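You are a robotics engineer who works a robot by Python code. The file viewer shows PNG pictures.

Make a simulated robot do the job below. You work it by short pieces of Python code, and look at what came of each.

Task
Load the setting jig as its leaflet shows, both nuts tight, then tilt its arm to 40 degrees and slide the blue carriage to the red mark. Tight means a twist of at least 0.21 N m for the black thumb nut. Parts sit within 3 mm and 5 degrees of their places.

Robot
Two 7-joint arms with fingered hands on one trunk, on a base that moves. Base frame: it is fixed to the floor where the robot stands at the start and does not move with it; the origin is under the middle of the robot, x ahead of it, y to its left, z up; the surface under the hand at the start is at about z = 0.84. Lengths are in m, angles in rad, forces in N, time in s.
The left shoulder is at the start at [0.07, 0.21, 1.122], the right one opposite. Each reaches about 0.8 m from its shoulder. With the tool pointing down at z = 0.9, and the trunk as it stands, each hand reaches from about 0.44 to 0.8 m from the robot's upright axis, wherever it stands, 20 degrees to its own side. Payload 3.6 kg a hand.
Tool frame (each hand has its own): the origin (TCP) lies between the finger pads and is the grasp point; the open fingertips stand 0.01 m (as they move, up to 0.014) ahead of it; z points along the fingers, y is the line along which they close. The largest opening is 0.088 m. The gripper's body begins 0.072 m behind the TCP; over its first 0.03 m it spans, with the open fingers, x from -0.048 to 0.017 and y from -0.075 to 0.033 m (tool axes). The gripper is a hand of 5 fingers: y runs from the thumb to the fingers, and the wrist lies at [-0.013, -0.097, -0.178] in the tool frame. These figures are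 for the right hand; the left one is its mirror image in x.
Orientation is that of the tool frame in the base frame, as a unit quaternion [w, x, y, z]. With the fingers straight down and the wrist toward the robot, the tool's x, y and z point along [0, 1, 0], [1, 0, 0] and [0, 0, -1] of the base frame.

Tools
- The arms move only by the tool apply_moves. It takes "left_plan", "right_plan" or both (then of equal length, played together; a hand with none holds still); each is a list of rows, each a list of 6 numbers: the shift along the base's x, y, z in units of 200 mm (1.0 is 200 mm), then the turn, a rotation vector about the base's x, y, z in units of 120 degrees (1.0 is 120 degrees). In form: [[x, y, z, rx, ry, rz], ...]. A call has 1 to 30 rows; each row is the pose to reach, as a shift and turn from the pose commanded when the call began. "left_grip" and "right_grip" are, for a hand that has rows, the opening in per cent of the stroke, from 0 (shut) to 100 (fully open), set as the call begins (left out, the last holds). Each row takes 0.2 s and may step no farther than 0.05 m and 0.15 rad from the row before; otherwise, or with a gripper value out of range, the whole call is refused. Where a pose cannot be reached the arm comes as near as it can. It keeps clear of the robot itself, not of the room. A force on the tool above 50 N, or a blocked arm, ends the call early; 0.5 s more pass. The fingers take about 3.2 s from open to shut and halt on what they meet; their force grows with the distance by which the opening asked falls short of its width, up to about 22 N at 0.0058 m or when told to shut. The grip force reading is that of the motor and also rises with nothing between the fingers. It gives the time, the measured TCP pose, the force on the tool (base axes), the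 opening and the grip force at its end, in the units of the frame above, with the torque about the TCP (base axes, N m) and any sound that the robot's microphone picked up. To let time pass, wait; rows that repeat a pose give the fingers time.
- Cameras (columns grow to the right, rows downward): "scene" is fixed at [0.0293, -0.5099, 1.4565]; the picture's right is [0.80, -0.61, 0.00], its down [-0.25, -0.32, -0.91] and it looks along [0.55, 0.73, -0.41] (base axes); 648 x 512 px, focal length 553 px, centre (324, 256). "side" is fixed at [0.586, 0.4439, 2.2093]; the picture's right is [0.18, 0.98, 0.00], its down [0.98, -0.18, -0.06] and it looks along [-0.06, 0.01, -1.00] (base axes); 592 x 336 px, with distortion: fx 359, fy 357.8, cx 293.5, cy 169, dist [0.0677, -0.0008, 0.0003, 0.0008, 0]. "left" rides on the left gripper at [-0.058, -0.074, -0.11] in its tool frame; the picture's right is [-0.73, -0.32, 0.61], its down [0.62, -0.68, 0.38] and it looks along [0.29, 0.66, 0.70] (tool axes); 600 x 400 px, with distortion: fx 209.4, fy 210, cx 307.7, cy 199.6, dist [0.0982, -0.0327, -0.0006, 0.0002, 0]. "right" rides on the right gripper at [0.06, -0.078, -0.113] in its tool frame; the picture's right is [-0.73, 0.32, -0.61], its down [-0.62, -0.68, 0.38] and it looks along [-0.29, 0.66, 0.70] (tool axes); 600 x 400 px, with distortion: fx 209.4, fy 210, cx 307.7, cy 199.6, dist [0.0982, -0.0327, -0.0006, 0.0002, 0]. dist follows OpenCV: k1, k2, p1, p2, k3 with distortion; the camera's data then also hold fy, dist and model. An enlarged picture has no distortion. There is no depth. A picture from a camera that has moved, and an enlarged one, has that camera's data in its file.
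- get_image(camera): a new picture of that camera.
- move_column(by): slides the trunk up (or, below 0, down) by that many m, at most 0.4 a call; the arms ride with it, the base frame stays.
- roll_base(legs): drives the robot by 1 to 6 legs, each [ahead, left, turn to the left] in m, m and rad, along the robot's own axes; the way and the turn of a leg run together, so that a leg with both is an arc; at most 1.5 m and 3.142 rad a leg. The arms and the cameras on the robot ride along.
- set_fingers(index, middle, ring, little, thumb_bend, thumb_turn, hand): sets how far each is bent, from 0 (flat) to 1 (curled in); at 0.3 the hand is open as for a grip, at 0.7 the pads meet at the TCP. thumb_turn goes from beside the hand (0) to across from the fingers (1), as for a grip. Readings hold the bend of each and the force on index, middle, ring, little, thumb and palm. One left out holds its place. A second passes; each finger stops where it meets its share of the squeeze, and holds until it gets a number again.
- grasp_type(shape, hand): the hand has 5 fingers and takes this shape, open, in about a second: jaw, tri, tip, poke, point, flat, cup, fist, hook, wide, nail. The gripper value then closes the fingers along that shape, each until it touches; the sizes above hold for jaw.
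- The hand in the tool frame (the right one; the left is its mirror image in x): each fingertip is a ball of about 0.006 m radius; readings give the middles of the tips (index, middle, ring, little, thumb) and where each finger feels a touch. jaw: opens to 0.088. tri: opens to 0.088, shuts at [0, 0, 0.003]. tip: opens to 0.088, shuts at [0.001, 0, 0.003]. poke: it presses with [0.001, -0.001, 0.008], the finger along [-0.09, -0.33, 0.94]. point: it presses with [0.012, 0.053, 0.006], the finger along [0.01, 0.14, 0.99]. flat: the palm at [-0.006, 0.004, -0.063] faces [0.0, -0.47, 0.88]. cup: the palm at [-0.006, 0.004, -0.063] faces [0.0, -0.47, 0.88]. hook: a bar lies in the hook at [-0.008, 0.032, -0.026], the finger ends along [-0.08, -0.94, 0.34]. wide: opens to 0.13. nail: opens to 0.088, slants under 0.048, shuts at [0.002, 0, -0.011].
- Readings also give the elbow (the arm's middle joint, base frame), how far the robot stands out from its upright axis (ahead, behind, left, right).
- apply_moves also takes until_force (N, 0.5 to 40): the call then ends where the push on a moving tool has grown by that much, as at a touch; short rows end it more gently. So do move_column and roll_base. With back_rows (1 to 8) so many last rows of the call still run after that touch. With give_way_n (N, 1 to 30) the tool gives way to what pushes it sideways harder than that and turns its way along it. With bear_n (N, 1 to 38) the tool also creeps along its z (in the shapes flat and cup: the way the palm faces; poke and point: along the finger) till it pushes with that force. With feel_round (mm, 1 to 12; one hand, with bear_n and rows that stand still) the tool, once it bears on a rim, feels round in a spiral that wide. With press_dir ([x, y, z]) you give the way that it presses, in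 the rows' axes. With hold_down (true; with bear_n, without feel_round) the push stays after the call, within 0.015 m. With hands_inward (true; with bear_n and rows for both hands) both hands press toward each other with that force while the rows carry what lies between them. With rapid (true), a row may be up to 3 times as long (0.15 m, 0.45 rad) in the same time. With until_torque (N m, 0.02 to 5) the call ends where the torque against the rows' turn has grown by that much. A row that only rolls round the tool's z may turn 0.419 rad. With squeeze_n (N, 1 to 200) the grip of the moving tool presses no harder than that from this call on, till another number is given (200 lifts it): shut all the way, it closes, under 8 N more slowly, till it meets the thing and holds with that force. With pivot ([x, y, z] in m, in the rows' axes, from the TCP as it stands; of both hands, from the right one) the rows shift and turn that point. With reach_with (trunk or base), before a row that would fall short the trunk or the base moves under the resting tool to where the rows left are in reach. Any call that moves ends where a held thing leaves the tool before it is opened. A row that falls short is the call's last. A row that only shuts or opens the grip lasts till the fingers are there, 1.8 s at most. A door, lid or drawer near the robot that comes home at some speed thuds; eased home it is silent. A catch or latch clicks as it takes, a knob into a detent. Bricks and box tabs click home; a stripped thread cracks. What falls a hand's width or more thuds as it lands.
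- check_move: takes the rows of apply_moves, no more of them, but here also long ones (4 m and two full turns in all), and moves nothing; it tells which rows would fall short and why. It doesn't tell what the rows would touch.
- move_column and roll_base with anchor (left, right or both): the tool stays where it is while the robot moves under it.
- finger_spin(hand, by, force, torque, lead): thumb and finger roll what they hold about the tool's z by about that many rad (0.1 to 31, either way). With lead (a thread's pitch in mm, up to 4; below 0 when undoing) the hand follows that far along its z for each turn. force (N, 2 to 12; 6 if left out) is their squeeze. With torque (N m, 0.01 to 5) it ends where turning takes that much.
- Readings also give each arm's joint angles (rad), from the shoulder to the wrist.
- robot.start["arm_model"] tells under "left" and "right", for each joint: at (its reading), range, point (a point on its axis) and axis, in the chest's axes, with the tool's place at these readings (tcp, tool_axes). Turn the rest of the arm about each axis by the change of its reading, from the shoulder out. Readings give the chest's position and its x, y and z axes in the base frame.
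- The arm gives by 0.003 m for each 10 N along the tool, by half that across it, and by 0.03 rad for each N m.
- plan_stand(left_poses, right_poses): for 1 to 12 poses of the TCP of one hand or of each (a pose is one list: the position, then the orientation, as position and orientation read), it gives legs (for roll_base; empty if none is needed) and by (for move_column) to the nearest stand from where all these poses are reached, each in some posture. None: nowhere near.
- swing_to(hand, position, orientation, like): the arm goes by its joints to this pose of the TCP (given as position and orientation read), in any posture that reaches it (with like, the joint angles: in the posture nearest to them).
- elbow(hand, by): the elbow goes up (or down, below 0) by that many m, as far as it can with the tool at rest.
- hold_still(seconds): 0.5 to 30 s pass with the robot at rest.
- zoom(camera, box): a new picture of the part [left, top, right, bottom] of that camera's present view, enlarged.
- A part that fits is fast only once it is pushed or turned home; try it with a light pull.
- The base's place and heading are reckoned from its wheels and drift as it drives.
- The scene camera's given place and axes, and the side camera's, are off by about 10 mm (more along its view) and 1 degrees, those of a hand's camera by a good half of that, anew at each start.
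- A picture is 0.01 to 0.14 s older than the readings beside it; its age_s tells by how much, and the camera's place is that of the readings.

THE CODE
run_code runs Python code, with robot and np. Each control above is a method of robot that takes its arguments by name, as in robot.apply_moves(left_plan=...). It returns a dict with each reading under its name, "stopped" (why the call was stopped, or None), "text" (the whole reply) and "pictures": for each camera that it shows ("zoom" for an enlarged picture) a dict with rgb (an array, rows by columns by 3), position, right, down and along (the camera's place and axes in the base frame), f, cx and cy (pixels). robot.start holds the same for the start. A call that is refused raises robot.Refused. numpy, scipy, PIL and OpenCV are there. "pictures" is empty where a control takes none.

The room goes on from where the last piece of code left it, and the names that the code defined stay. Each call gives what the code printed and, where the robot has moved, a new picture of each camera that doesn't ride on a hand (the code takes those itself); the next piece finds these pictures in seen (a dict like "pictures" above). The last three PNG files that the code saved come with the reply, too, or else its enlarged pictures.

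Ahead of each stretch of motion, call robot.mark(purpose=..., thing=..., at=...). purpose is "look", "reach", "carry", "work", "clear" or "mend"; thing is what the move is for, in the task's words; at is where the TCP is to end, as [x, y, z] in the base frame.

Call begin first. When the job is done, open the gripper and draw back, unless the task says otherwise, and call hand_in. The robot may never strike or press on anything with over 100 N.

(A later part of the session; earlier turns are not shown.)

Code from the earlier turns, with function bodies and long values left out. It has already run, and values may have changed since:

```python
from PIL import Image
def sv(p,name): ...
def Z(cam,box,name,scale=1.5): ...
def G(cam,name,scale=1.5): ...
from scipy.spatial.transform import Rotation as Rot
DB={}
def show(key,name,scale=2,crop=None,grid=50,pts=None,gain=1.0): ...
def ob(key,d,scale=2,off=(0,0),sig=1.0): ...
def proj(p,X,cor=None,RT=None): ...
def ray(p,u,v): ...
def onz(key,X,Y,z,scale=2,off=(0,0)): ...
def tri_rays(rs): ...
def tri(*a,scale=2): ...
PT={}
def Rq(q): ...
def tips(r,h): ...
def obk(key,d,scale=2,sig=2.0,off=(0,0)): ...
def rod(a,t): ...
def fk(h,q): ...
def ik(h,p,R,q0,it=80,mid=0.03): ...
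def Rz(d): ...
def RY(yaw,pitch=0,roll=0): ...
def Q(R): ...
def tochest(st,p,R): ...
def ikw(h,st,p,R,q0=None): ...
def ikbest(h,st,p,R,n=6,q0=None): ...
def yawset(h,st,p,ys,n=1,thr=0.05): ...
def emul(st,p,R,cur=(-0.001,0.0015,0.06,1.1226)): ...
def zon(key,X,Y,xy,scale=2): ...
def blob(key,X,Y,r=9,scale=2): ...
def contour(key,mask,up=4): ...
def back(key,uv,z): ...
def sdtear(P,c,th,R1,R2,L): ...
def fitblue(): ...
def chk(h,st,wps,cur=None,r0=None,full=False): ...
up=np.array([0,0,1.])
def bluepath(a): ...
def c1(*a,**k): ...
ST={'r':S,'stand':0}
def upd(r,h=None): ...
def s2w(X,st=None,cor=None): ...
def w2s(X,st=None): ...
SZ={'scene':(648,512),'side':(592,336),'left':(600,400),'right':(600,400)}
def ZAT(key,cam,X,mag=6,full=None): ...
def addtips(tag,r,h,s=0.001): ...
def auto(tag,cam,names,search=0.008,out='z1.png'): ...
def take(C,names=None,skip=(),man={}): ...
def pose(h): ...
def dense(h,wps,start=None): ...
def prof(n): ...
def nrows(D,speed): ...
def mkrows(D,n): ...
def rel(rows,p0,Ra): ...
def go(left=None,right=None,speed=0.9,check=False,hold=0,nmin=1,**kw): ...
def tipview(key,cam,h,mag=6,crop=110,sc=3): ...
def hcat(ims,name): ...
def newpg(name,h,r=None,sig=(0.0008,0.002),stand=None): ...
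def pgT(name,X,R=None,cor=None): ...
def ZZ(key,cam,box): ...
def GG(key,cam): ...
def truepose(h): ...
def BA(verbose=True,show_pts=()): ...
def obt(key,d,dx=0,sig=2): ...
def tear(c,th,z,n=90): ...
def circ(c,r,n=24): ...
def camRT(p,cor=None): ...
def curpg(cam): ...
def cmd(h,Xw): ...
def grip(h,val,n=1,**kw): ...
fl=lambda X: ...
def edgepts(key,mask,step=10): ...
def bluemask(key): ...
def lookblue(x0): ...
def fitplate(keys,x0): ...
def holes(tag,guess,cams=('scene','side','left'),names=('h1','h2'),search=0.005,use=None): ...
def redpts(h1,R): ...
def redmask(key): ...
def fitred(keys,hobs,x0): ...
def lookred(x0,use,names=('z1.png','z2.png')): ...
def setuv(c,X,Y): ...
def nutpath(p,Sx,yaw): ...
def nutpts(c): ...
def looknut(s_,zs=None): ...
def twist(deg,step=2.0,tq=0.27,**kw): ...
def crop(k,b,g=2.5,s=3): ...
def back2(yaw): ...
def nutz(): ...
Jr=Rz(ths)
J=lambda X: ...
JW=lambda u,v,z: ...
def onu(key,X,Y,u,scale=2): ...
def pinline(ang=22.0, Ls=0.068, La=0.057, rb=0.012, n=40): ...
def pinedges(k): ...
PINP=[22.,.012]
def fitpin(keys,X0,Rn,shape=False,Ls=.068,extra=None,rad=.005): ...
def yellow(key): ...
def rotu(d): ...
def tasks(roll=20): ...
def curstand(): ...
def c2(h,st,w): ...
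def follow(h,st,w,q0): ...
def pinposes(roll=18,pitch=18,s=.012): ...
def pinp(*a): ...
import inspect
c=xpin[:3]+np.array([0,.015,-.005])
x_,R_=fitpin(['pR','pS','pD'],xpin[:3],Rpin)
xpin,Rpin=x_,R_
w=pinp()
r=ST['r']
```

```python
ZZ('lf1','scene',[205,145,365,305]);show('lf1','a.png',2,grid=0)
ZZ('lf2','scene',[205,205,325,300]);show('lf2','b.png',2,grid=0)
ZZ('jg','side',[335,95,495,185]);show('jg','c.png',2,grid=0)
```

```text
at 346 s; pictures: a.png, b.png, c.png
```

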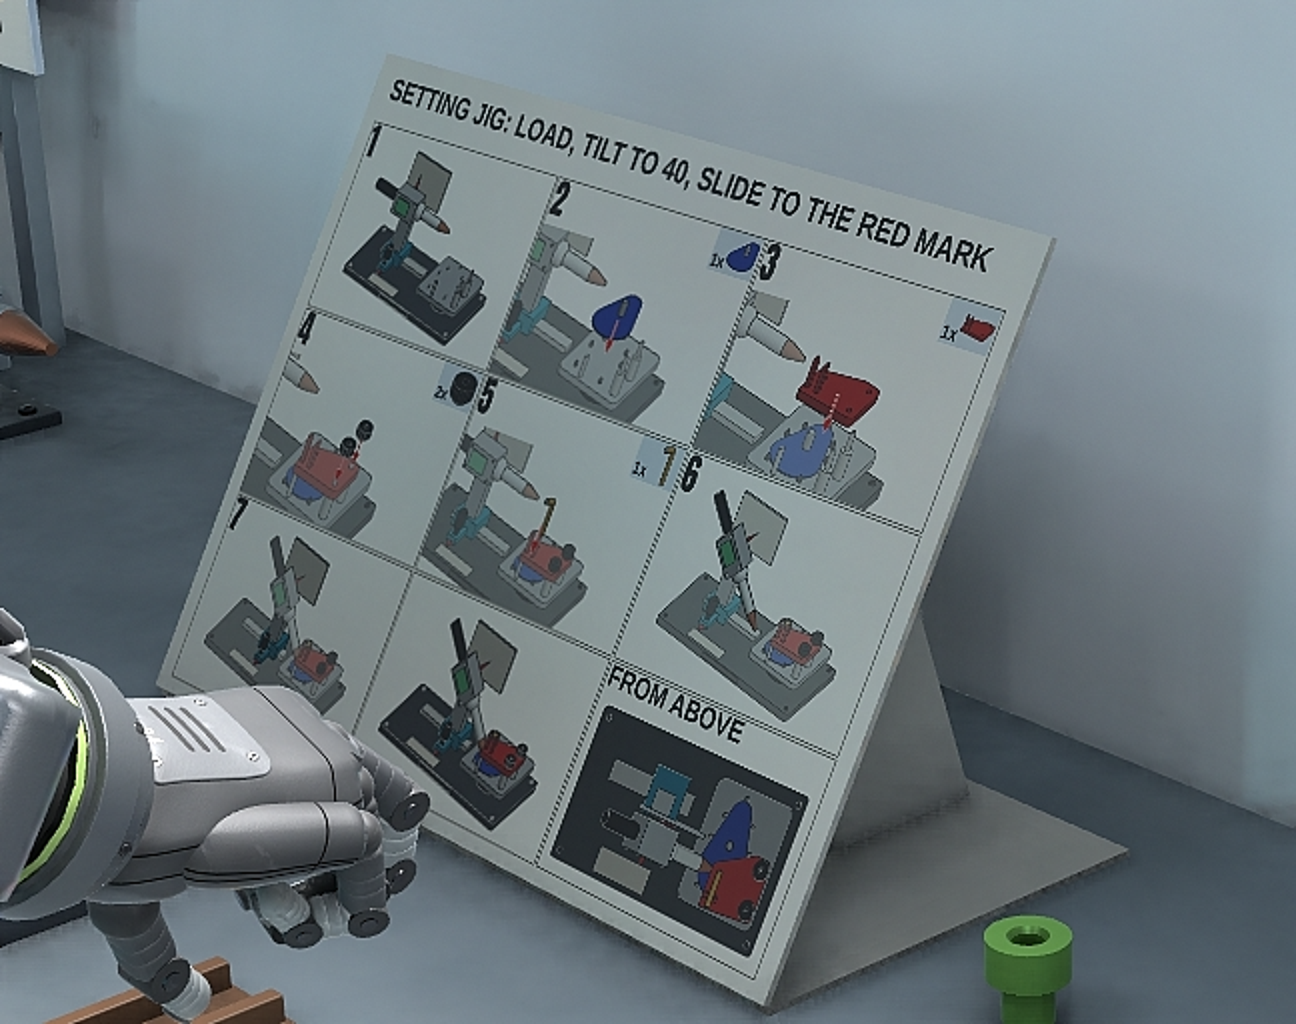

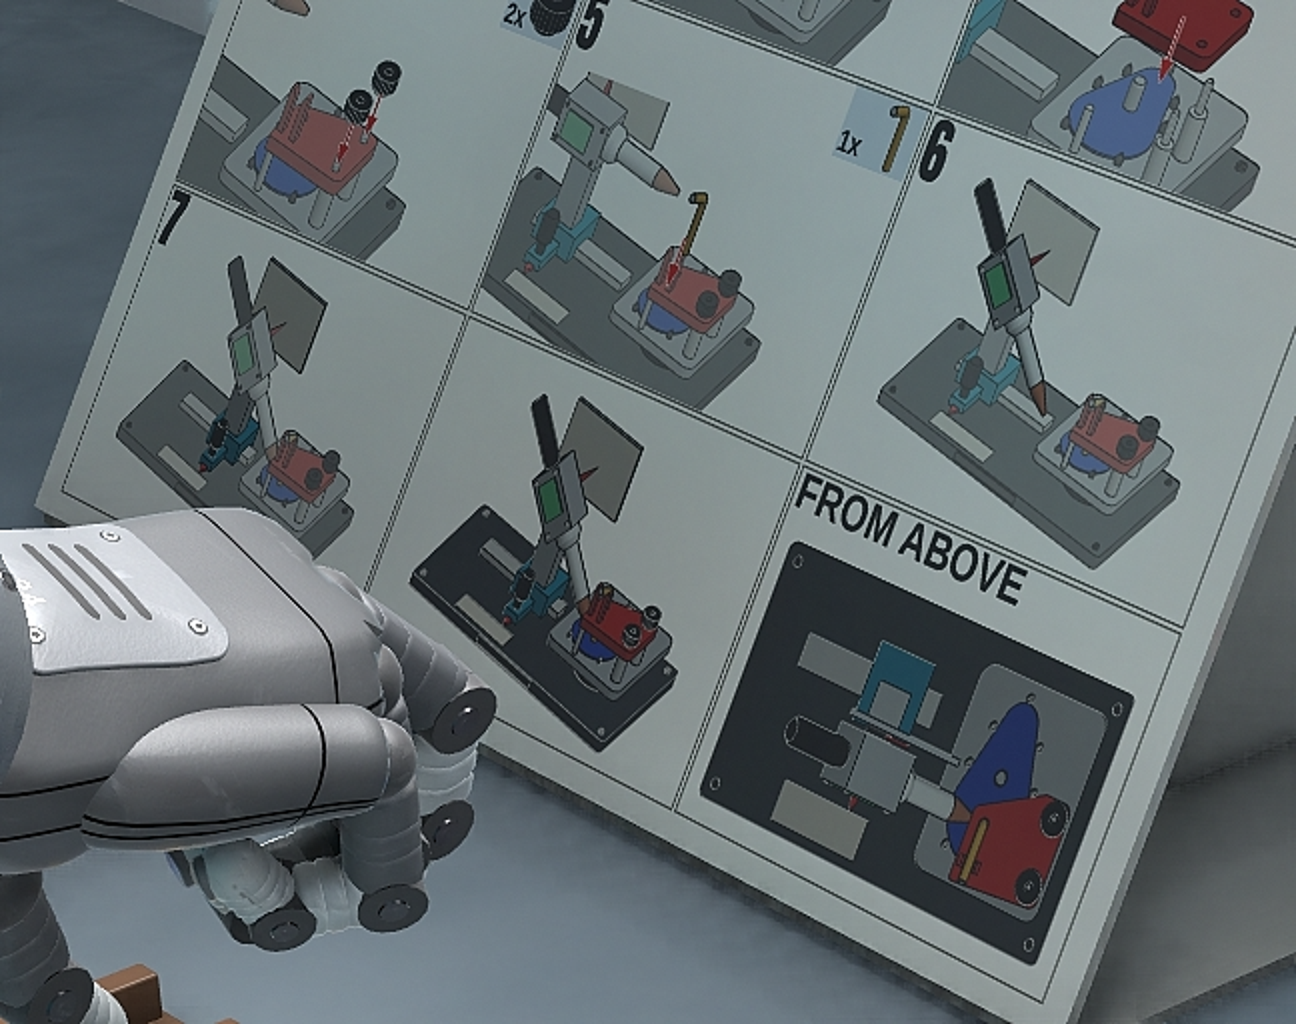

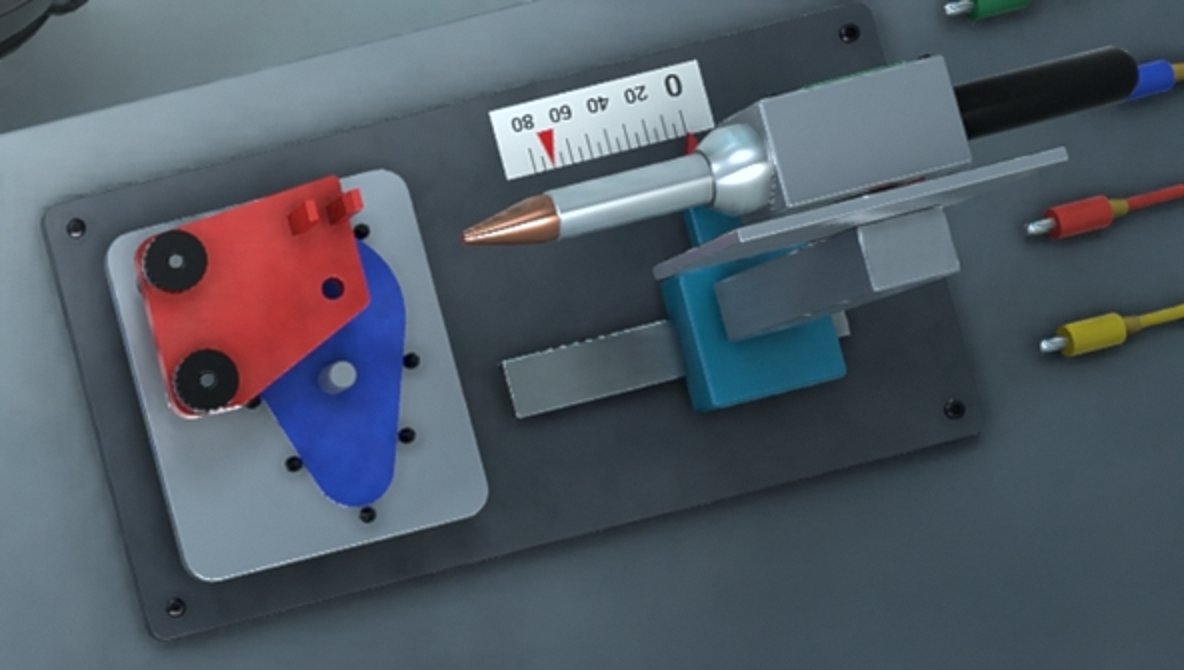

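```python
Pp,Rpk,Pl,Rpl_=pinposes()
w=[(cmd('right',p),R) for p,R in pinp()[1:3]]
robot.mark(purpose='reach',thing='brass bent pin',at=fl(w[-1][0]))
r=go(right=w,speed=.5)
print(truepose('right')[0]-Pp)
hcat([tipview('t1','scene','right',crop=120,sc=2.5),tipview('t2','side','right',crop=75,sc=4)],'a.png')
GG('gR','right');show('gR','b.png',2,pts=proj('gR',pinline(PINP[0],.036,.055,PINP[1])@Rpin.T+xpin[:3]))
```

```text
t 348.1 stopped None
  right [0.4325, 0.3133, 0.9192] yaw -1.2 z [ 0.282  0.312 -0.907] F [0.9, 0.5, 0.3] T [0.02, 0.0, -0.03] gap 0.0402 ff 0.0 [0.0, 0.0, 0.1, 0.1, 0.0, 0.0]
  [("right joints allow a turn about the tool's z of", [1.92, -0.175])]
[-0.0004  0.0013  0.0009]
at 348 s; pictures: scene, side, a.png, b.png
```

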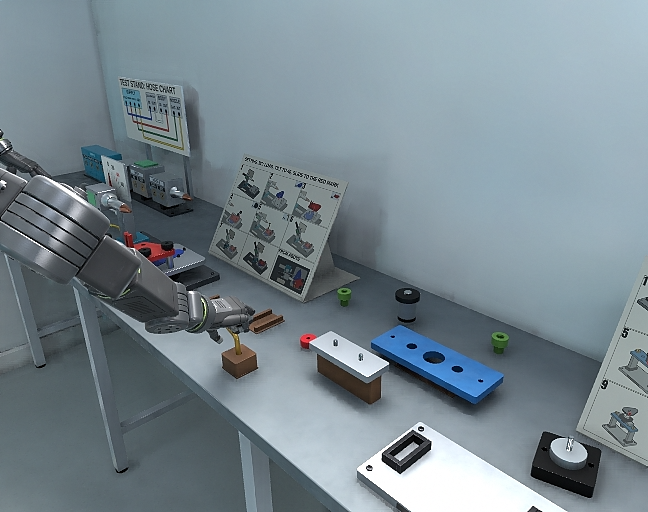

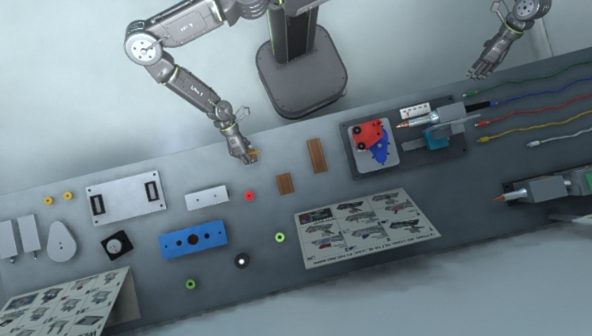

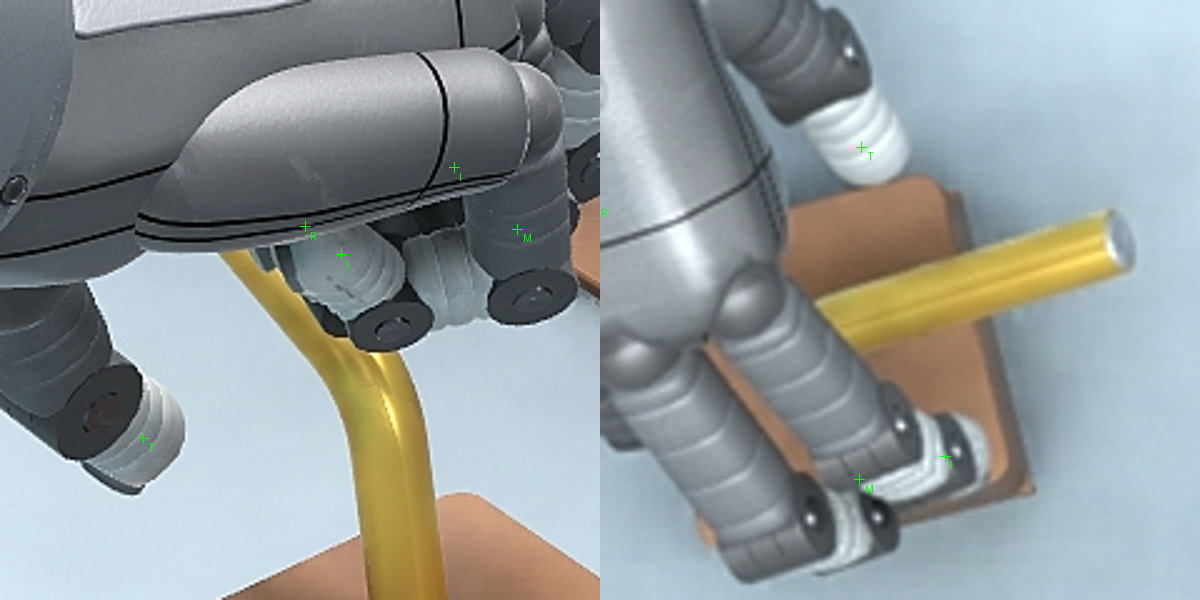

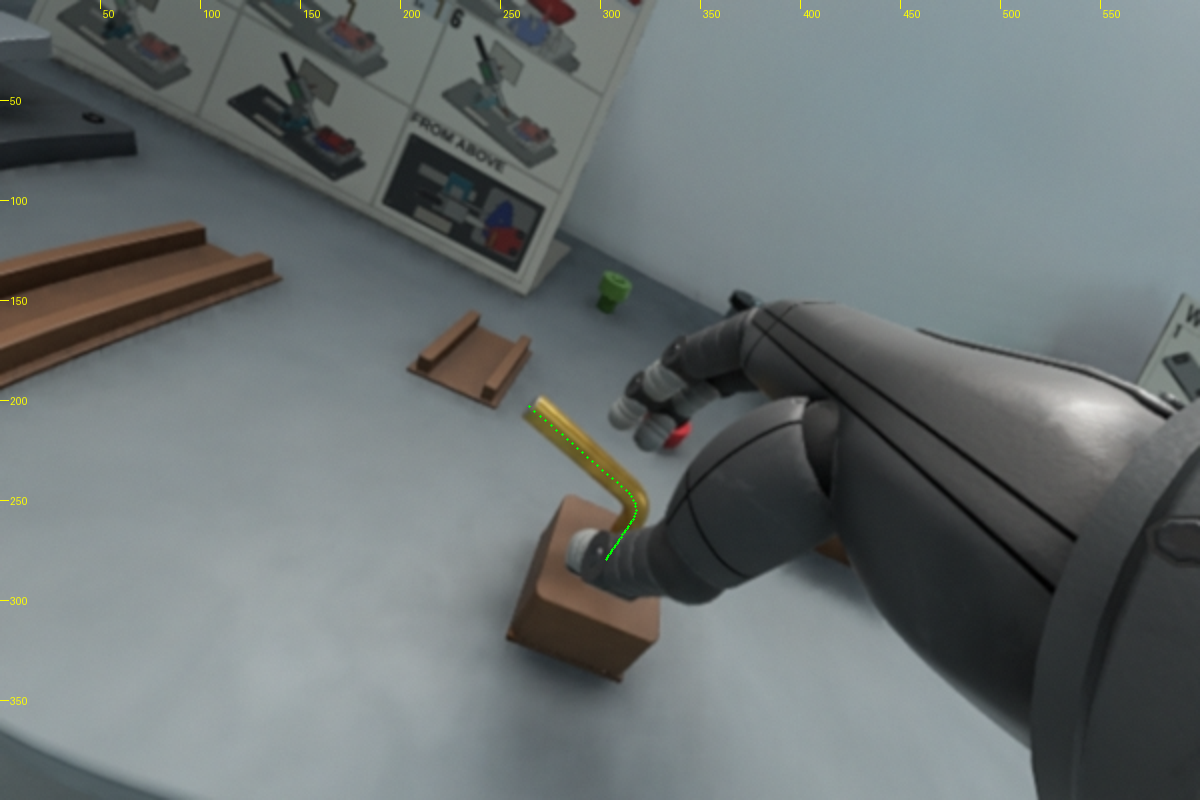

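```python
p,R=truepose('right')
Ln=pinline(PINP[0],.036,.055,PINP[1],8)@Rpin.T+xpin[:3]
print(((Ln-p)@R*1000).round(1))
ZAT('gRz','right',xpin[:3]+[0,.015,.003],3)
x2,R2=fitpin(['gRz'],xpin[:3],Rpin,extra=lambda x,R_:np.r_[(x-xpin[:3])*.3,Rot.from_matrix(R_@Rpin.T).as_rotvec()*.02])
L2=pinline(PINP[0],.036,.055,PINP[1],8)@R2.T+x2[:3]
print(((L2-p)@R*1000).round(1))
show('gRz','b.png',2,pts=np.vstack([proj('gRz',L2),pinedges('gRz')])-.5)
print(ST['r']['right_fingertips'],ST['r']['right_joint angles'])
```

```text
[[-26.1 -10.2  36.1]
 [-22.9  -7.7  28. ]
 [-19.7  -5.1  19.8]
 [-16.5  -2.6  11.6]
 [-15.8  -2.1  10.2]
 [-14.9  -1.7   8.8]
 [-13.9  -1.3   7.5]
 [-12.7  -0.9   6.4]
 [-11.3  -0.6   5.5]
 [ -9.8  -0.4   4.7]
 [ -8.2  -0.2   4.2]
 [ -6.6  -0.    3.8]
 [ -4.9   0.1   3.6]
 [ 10.5   0.5   3. ]
 [ 26.    0.9   2.4]
 [ 41.4   1.3   1.8]]
inl 0.81 [0.4406 0.2975 0.9065] [-0.9897  6.6073  0.8105] []
[[-29.8  -9.7  40.3]
 [-26.6  -6.2  32.5]
 [-23.3  -2.6  24.7]
 [-20.1   0.9  17. ]
 [-19.4   1.5  15.6]
 [-18.5   2.1  14.3]
 [-17.4   2.7  13.1]
 [-16.2   3.2  12. ]
 [-14.8   3.6  11.2]
 [-13.3   4.   10.5]
 [-11.7   4.3   9.9]
 [-10.1   4.5   9.6]
 [ -8.4   4.6   9.5]
 [  7.    5.4   9.1]
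 [ 22.5   6.1   8.8]
 [ 37.9   6.9   8.5]]
[[0.0071, 0.026, 0.0039], [-0.007, 0.0262, 0.0029], [-0.0214, -0.0066, -0.0462], [-0.0315, -0.0071, -0.0517], [-0.0004, -0.0273, 0.0032]] [1.648, 1.667, -2.51, 2.016, -0.703, -0.44, 2.501]
at 348 s; pictures: b.png
```

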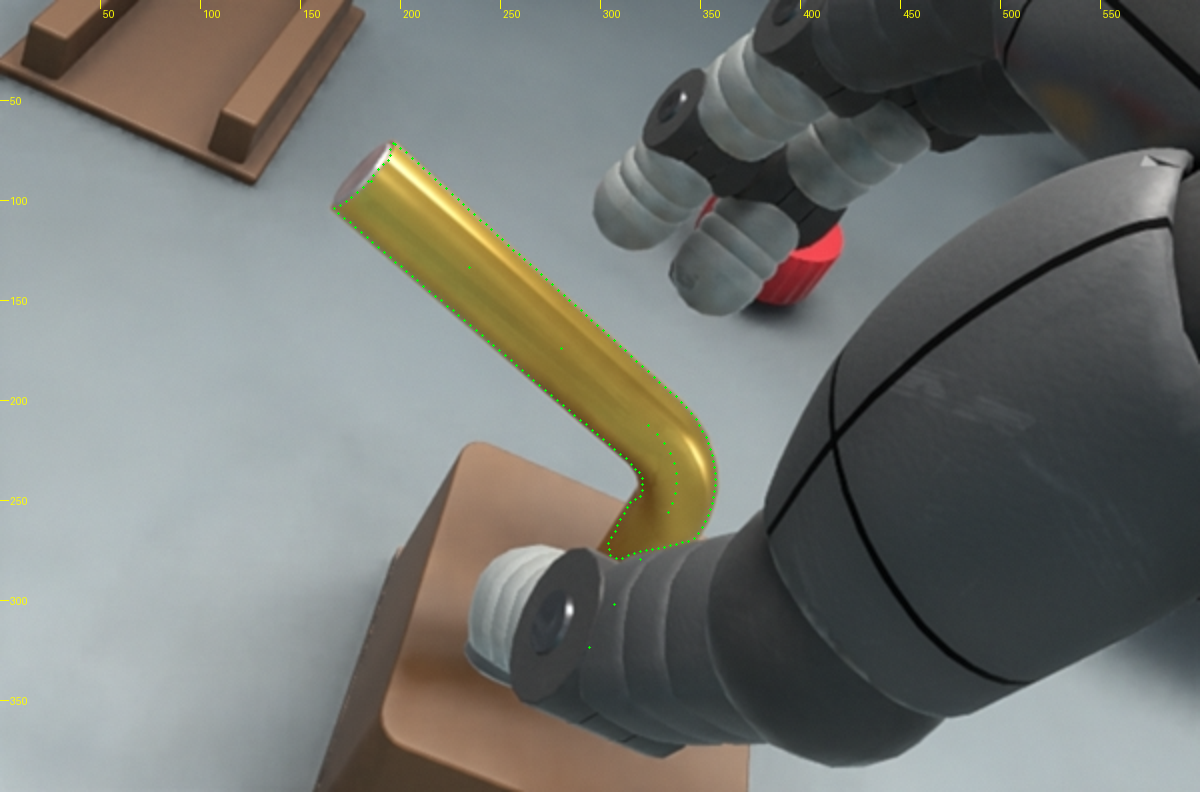

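```python
r=grip('right',0,2,squeeze_n=8)
print(r['right_fingertips'],r['right_bend'])
ZAT('gRz2','right',xpin[:3]+[0,.015,.003],3);show('gRz2','b.png',2,pts=proj('gRz2',Ln)-.5)
hcat([tipview('t1','scene','right',crop=120,sc=2.5),tipview('t2','side','right',crop=75,sc=4)],'a.png')
```

```text
t 350.8 stopped None
  right [0.4326, 0.3132, 0.9189] yaw -1.2 z [ 0.284  0.315 -0.906] F [0.0, 0.1, 0.1] T [0.0, 0.0, 0.03] gap 0.0033 ff 8.4 [4.7, 3.7, 0.0, 0.0, 8.6, 0.1]
  [('left_mean force', [-0.06, 0.17, 0.05]), ('right_mean force', [0.04, -0.1, 0.3]), ('right_touch', [[0.0063, 0.0004, 0.0029], [-0.0079, 0.0024, 0.0031], None, None, [0.0002, -0.0084, 0.0028]]), ("right joints allow a turn about the tool's z of", [1.92, -0.175])]
[[0.0075, 0.0052, 0.0036], [-0.0081, 0.0072, 0.0036], [-0.0201, -0.0064, -0.0518], [-0.0309, -0.0068, -0.0572], [0.0006, -0.0132, 0.0027]] [0.68, 0.69, 1.0, 1.0, 0.66, 1.0]
at 351 s; pictures: scene, side, b.png, a.png
```

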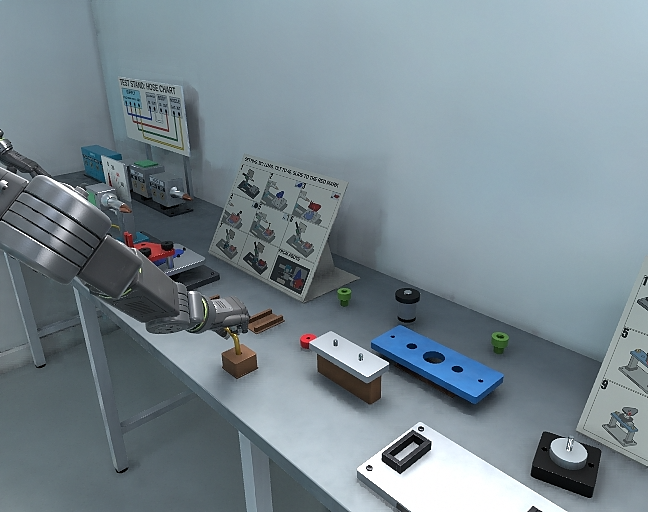

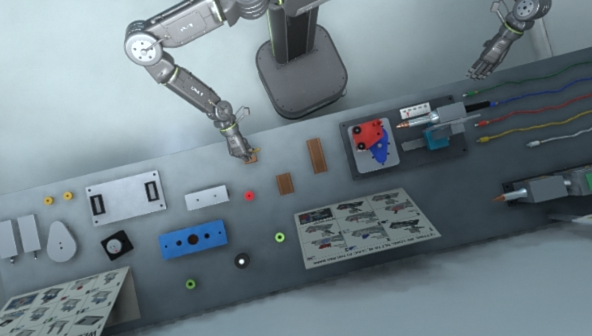

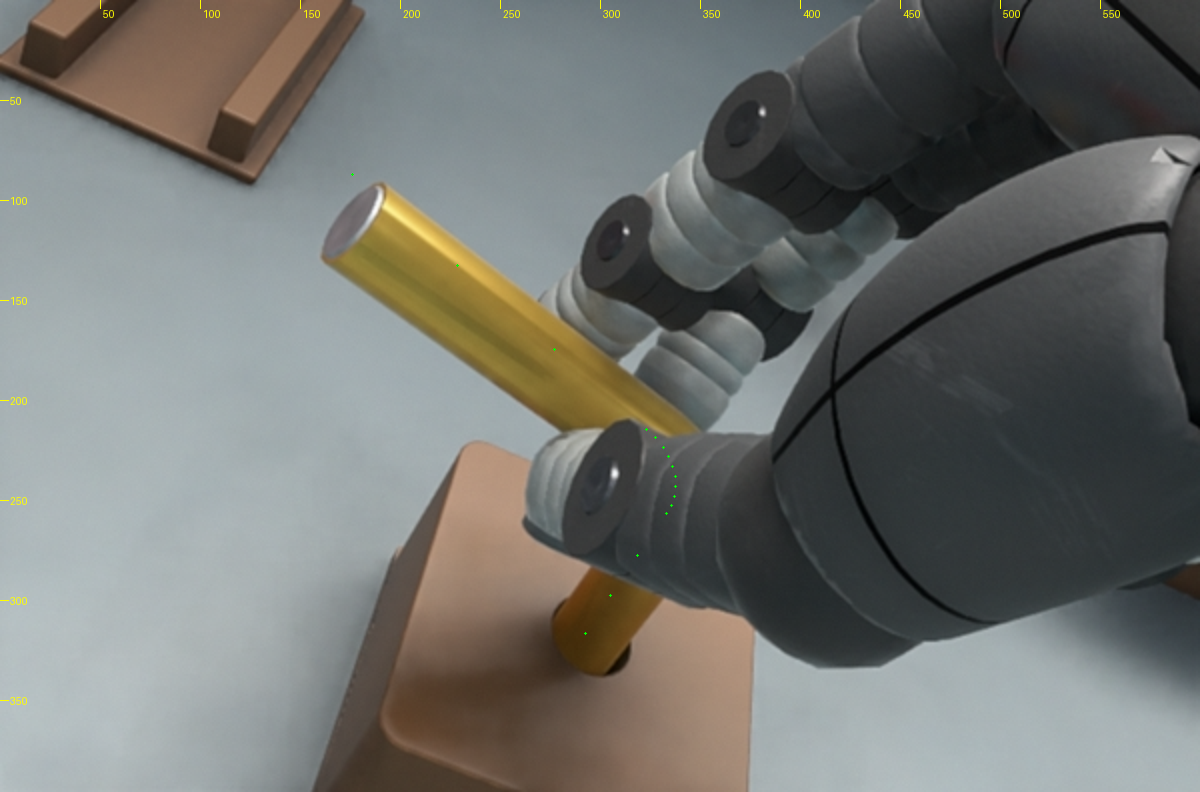

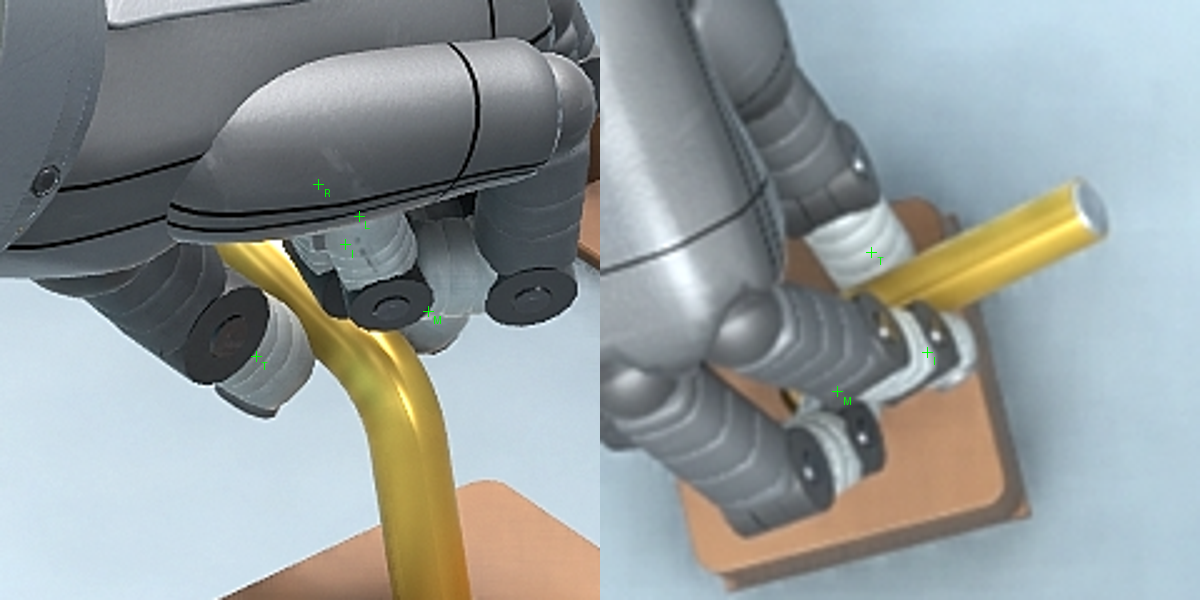

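```python
p0,R0_=pose('right')
robot.mark(purpose='carry',thing='brass bent pin',at=fl(cmd('right',Pl)))
r=go(right=[(p0+.065*up,None)],speed=.2)
print(r['right_fingertips'],r['right_joint angles'])
def lookpin(tag,cams,X0,Rn,Ls=.068,mags=dict(right=2.5,left=5,scene=6,side=6),fit=True,out='a.png',extra=None):
    c=X0+Rn@np.array([0,.012,-.02]);keys=[]
    for cam in cams: ZAT(tag+cam,cam,c,mags[cam]);keys.append(tag+cam)
    x,R=fitpin(keys,X0,Rn,Ls=Ls,extra=extra,rad=.0048) if fit else (X0,Rn)
    drawpin(keys,x,R,Ls,out);return x,R
def drawpin(keys,x,R,Ls,out='a.png',more=None):
    L=pinline(PINP[0],Ls,.055,PINP[1],16)@R.T+x[:3];ims=[]
    if more is not None: L=np.vstack([L,more])
    for k in keys:
        q=proj(k,L);lo=q.min(0);hi=q.max(0);c=(lo+hi)/2;hw=max(hi-lo)*.75;W,H=SZ[DB[k]['cam']];hw=int(min(hw,H/2))
        l=int(min(max(c[0]-hw,0),W-2*hw));t=int(min(max(c[1]-hw,0),H-2*hw))
        show(k,'_t.png',500/(2*hw),crop=(l,t,l+2*hw,t+2*hw),grid=25,pts=q-.5,gain=1.15);ims.append(Image.open('_t.png').copy())
    import os;os.remove('_t.png');hcat(ims,out)
xl,Rl=lookpin('L1',['right','scene','side'],xpin[:3]+.065*up,Rz(9)@Rpin)
print(Rl)
```

```text
t 352.9 stopped None
  right [0.4331, 0.3124, 0.9841] yaw -1.2 z [ 0.284  0.315 -0.906] F [0.3, 0.8, -1.1] T [-0.02, 0.0, 0.05] gap 0.0034 ff 7.7 [4.9, 3.4, 0.0, 0.0, 8.5, 0.0]
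  [('right_touch', [[0.0061, 0.0003, 0.0021], [-0.0082, 0.0027, 0.0027], None, None, [-0.0003, -0.0088, 0.0025]]), ("right joints allow a turn about the tool's z of", [1.92, -6.283])]
[[0.0075, 0.0052, 0.0036], [-0.0081, 0.0072, 0.0036], [-0.0214, -0.0034, -0.0556], [-0.0304, -0.0038, -0.059], [0.0006, -0.0132, 0.0027]] [1.34, 1.813, -2.011, 2.169, -0.222, -0.358, 2.037]
inl 0.70 [0.4331 0.2973 0.9768] [ 2.4546  0.4226 -2.0057] []
[[ 0.9839 -0.1787 -0.0095]
 [ 0.1787  0.9839  0.0033]
 [ 0.0087 -0.005   0.9999]]
at 353 s; pictures: scene, side, a.png
```

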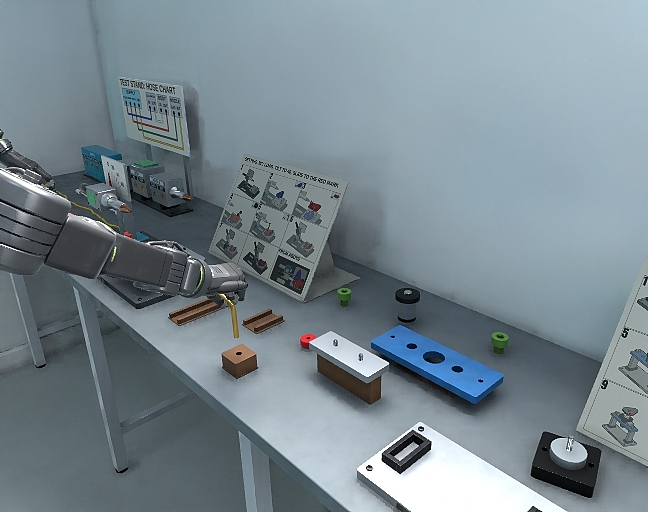

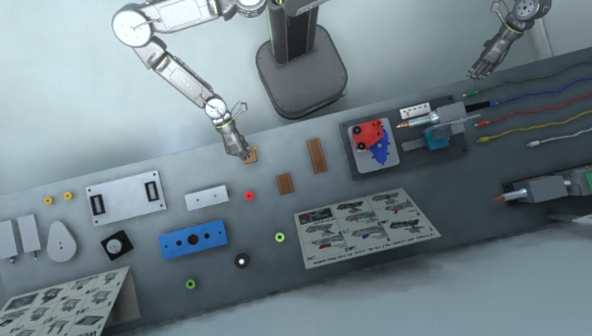

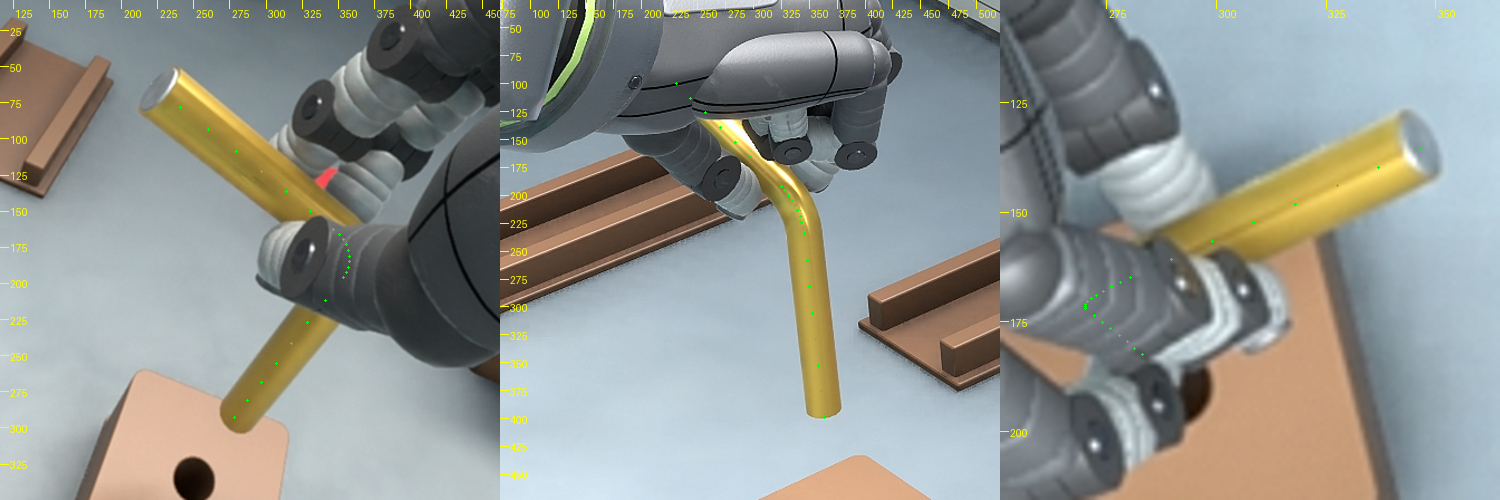

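```python
LS=.065
xl,Rl=fitpin(['L1right','L1scene','L1side'],xl[:3],Rl,Ls=LS-.002,rad=.0048)
p,R=truepose('right');pin_t=(xl[:3]-p)@R;pin_R=R.T@Rl;print(pin_t,pin_R)
Rgoal=Rz(90)@Jr
def handfor(O,Rg=Rgoal):
    Rh=Rg@pin_R.T;return O-Rh@pin_t,Rh
Oh=PT['j3']+(LS+.008)*up
Ph,Rh=handfor(Oh);print(Ph,Rh)
p0,R0_=pose('right')
w=[(p0+[.02,.05,.04],Rz(10)@R0_),(cmd('right',np.array([.49,.5,1.06])),Rz(40)@R0_),(cmd('right',Ph+[.008,-.04,.03]),Rh),(cmd('right',Ph+.008*up),Rh),(cmd('right',Ph),Rh)]
if go(right=w,check=True):
    robot.mark(purpose='carry',thing='brass bent pin',at=fl(w[-1][0]-.053*up))
    r=go(right=w,speed=.65);print(r['right_fingertips'],r['right_joint angles'])
    p,R=truepose('right');print(p-Ph)
    xh,Rhh=lookpin('H1',['right','left','side'],p+R@pin_t,R@pin_R,Ls=LS,fit=False)
    GG('hR','right');show('hR','b.png',2)
```

```text
inl 0.73 [0.4331 0.2973 0.9767] [0.1082 0.0515 0.0548] []
[-0.0142 -0.002   0.0027] [[ 0.1005  0.946   0.3081]
 [ 0.9389 -0.1926  0.2851]
 [ 0.3291  0.2606 -0.9076]]
[0.4336 0.7701 1.0288] [[-0.9508  0.1238 -0.2839]
 [ 0.0314  0.9505  0.3093]
 [ 0.3081  0.2851 -0.9076]]
14 rows: every row is in reach
t 358.1 stopped None
  right [0.4314, 0.7728, 1.0296] yaw 82.3 z [-0.286  0.317 -0.905] F [-0.5, 0.2, -0.6] T [0.02, -0.01, 0.01] gap 0.0035 ff 8.1 [4.4, 3.6, 0.0, 0.1, 8.3, 0.0]
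  [('right_touch', [[0.0071, 0.0011, 0.0015], [-0.0084, 0.003, 0.0029], None, None, [0.0012, -0.0072, 0.002]]), ("right joints allow a turn about the tool's z of", [2.793, -0.873])]
[[0.0075, 0.0052, 0.0036], [-0.0081, 0.0072, 0.0036], [-0.0214, -0.0034, -0.0556], [-0.0304, -0.0038, -0.059], [-0.0005, -0.0121, 0.0033]] [1.103, 0.499, -1.25, 1.468, 1.841, -0.827, -0.476]
[-0.0016  0.0002  0.0006]
at 358 s; pictures: scene, side, a.png, b.png
```

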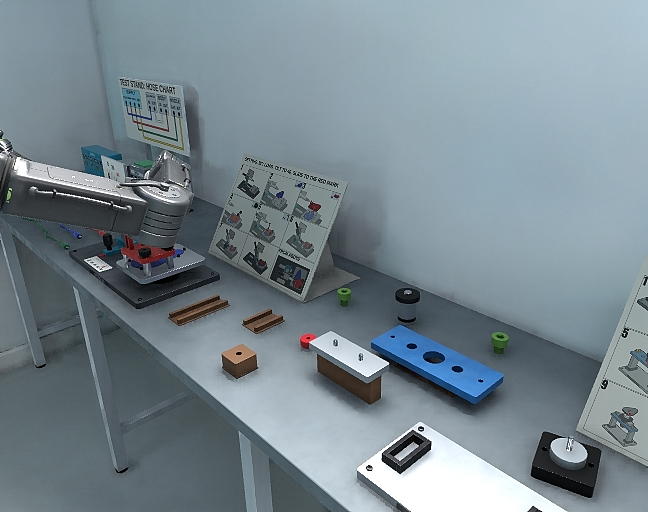

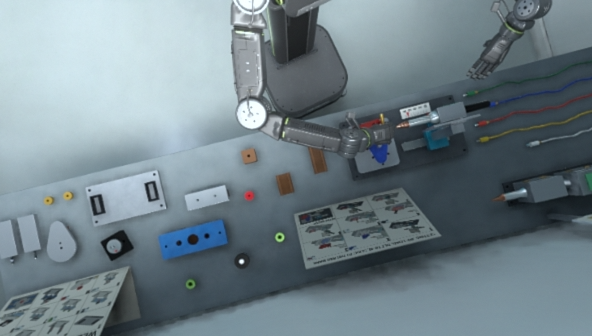

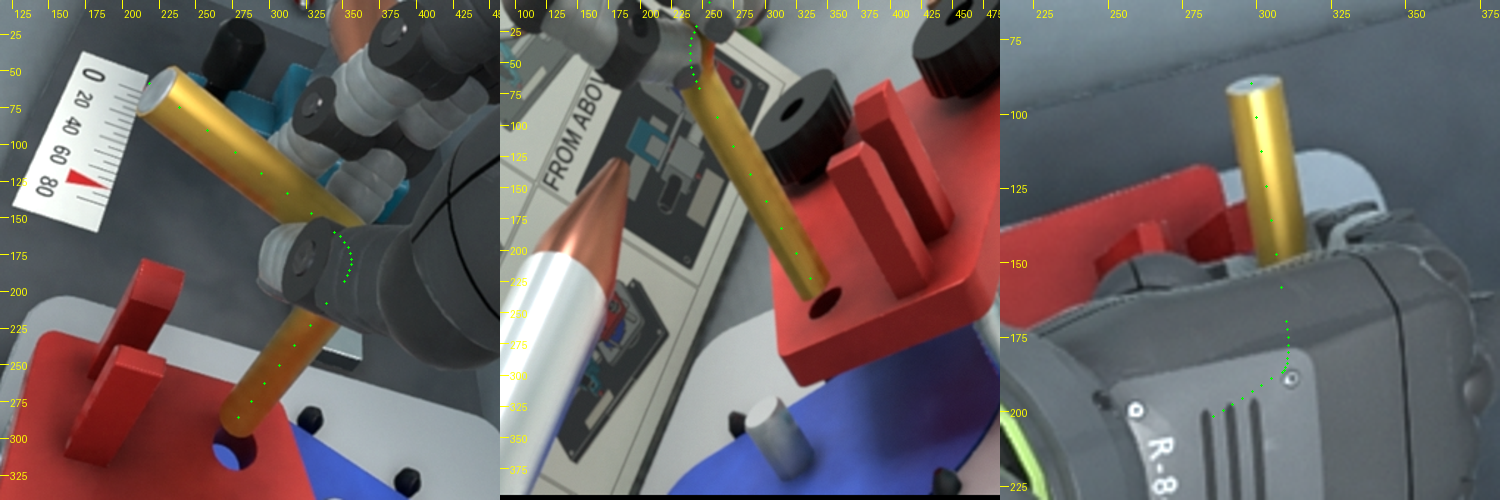

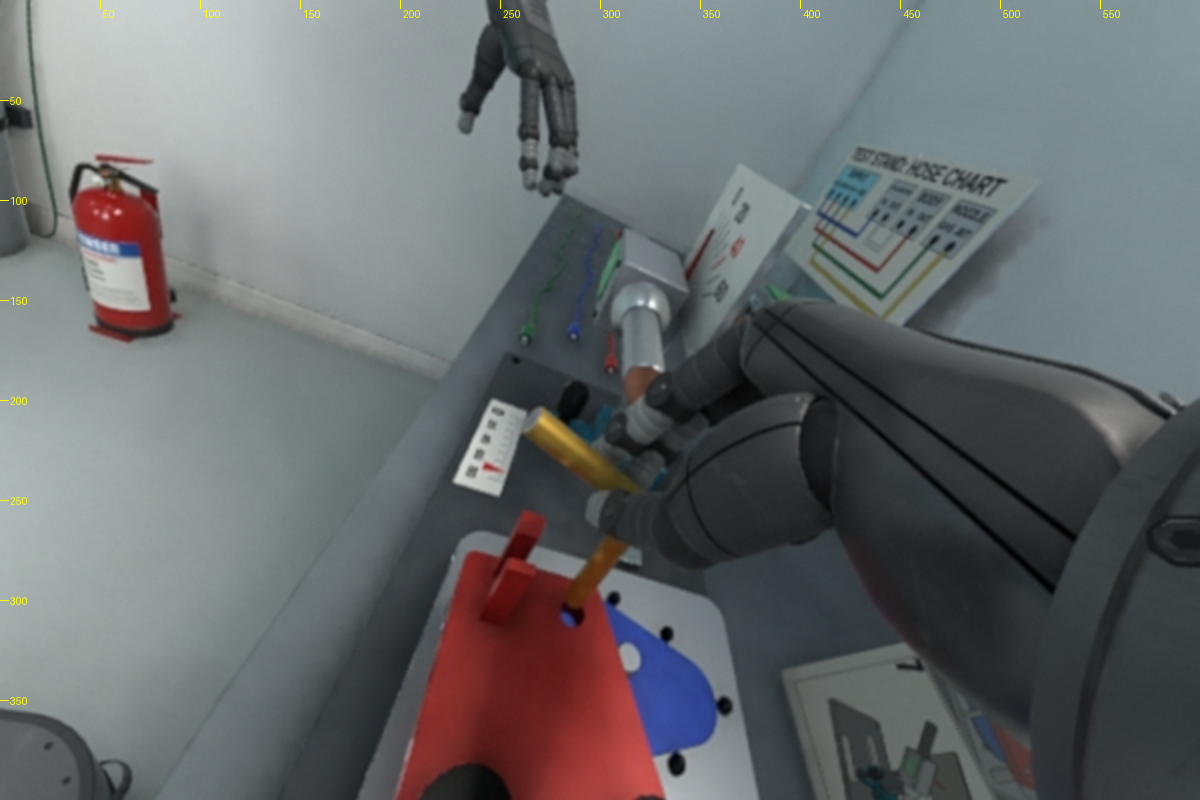

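```python
def holeview(tag,cams=('right','left'),c=None,hw=dict(right=110,left=70),more=None,new=True):
    ims=[]
    c=PT['j3']+.008*up if c is None else c
    for cam in cams:
        k=tag+cam
        if new: ZAT(k,cam,c,6)
        u,v=proj(k,c);h_=hw[cam];l,t=int(u-h_),int(v-h_);DB[k]['off']=(l,t);DB[k]['sc']=350/h_
        P=circ(PT['j3'],.00575)
        if more is not None: P=np.vstack([P,more])
        show(k,'_t.png',350/h_,crop=(l,t,l+2*h_,t+2*h_),grid=0,pts=proj(k,P)-.5,gain=1.4);ims.append(Image.open('_t.png').copy())
    import os;os.remove('_t.png');hcat(ims,'a.png')
holeview('H2')
```

```text
at 358 s; pictures: a.png
```

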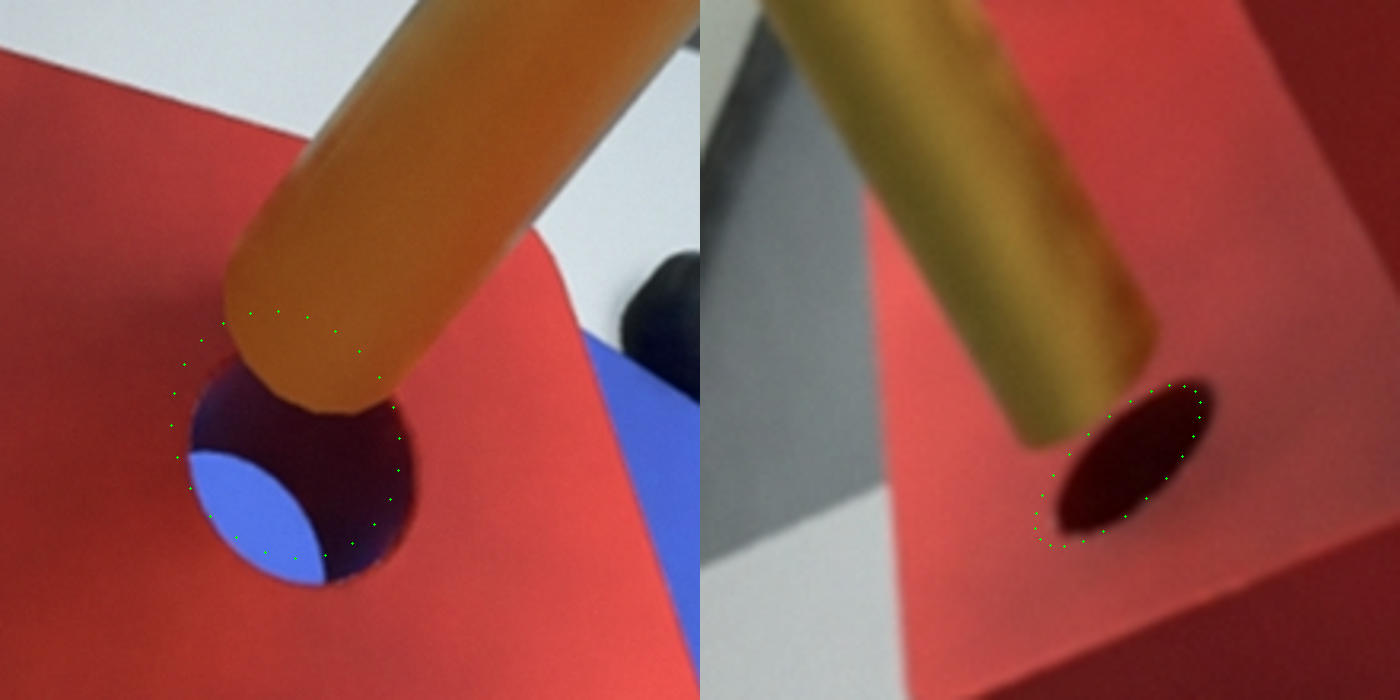

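```python
from scipy.ndimage import map_coordinates
def obv(k,n,X,Y,sig=.5):
    p=DB[k];ob(k,{n:(X,Y)},scale=p['sc'],off=p['off'],sig=sig)
obv('H2right','j3',304.5,463);obv('H2left','j3',436,457)
Ca=auto('H3','right',['rm','b2','b3','sc2','sc3','sc4','pl1','pl2','c0','c1','c2','c3','c4','c5','c6'],out='z1.png')
```

```text
at 358 s; pictures: z1.png
```

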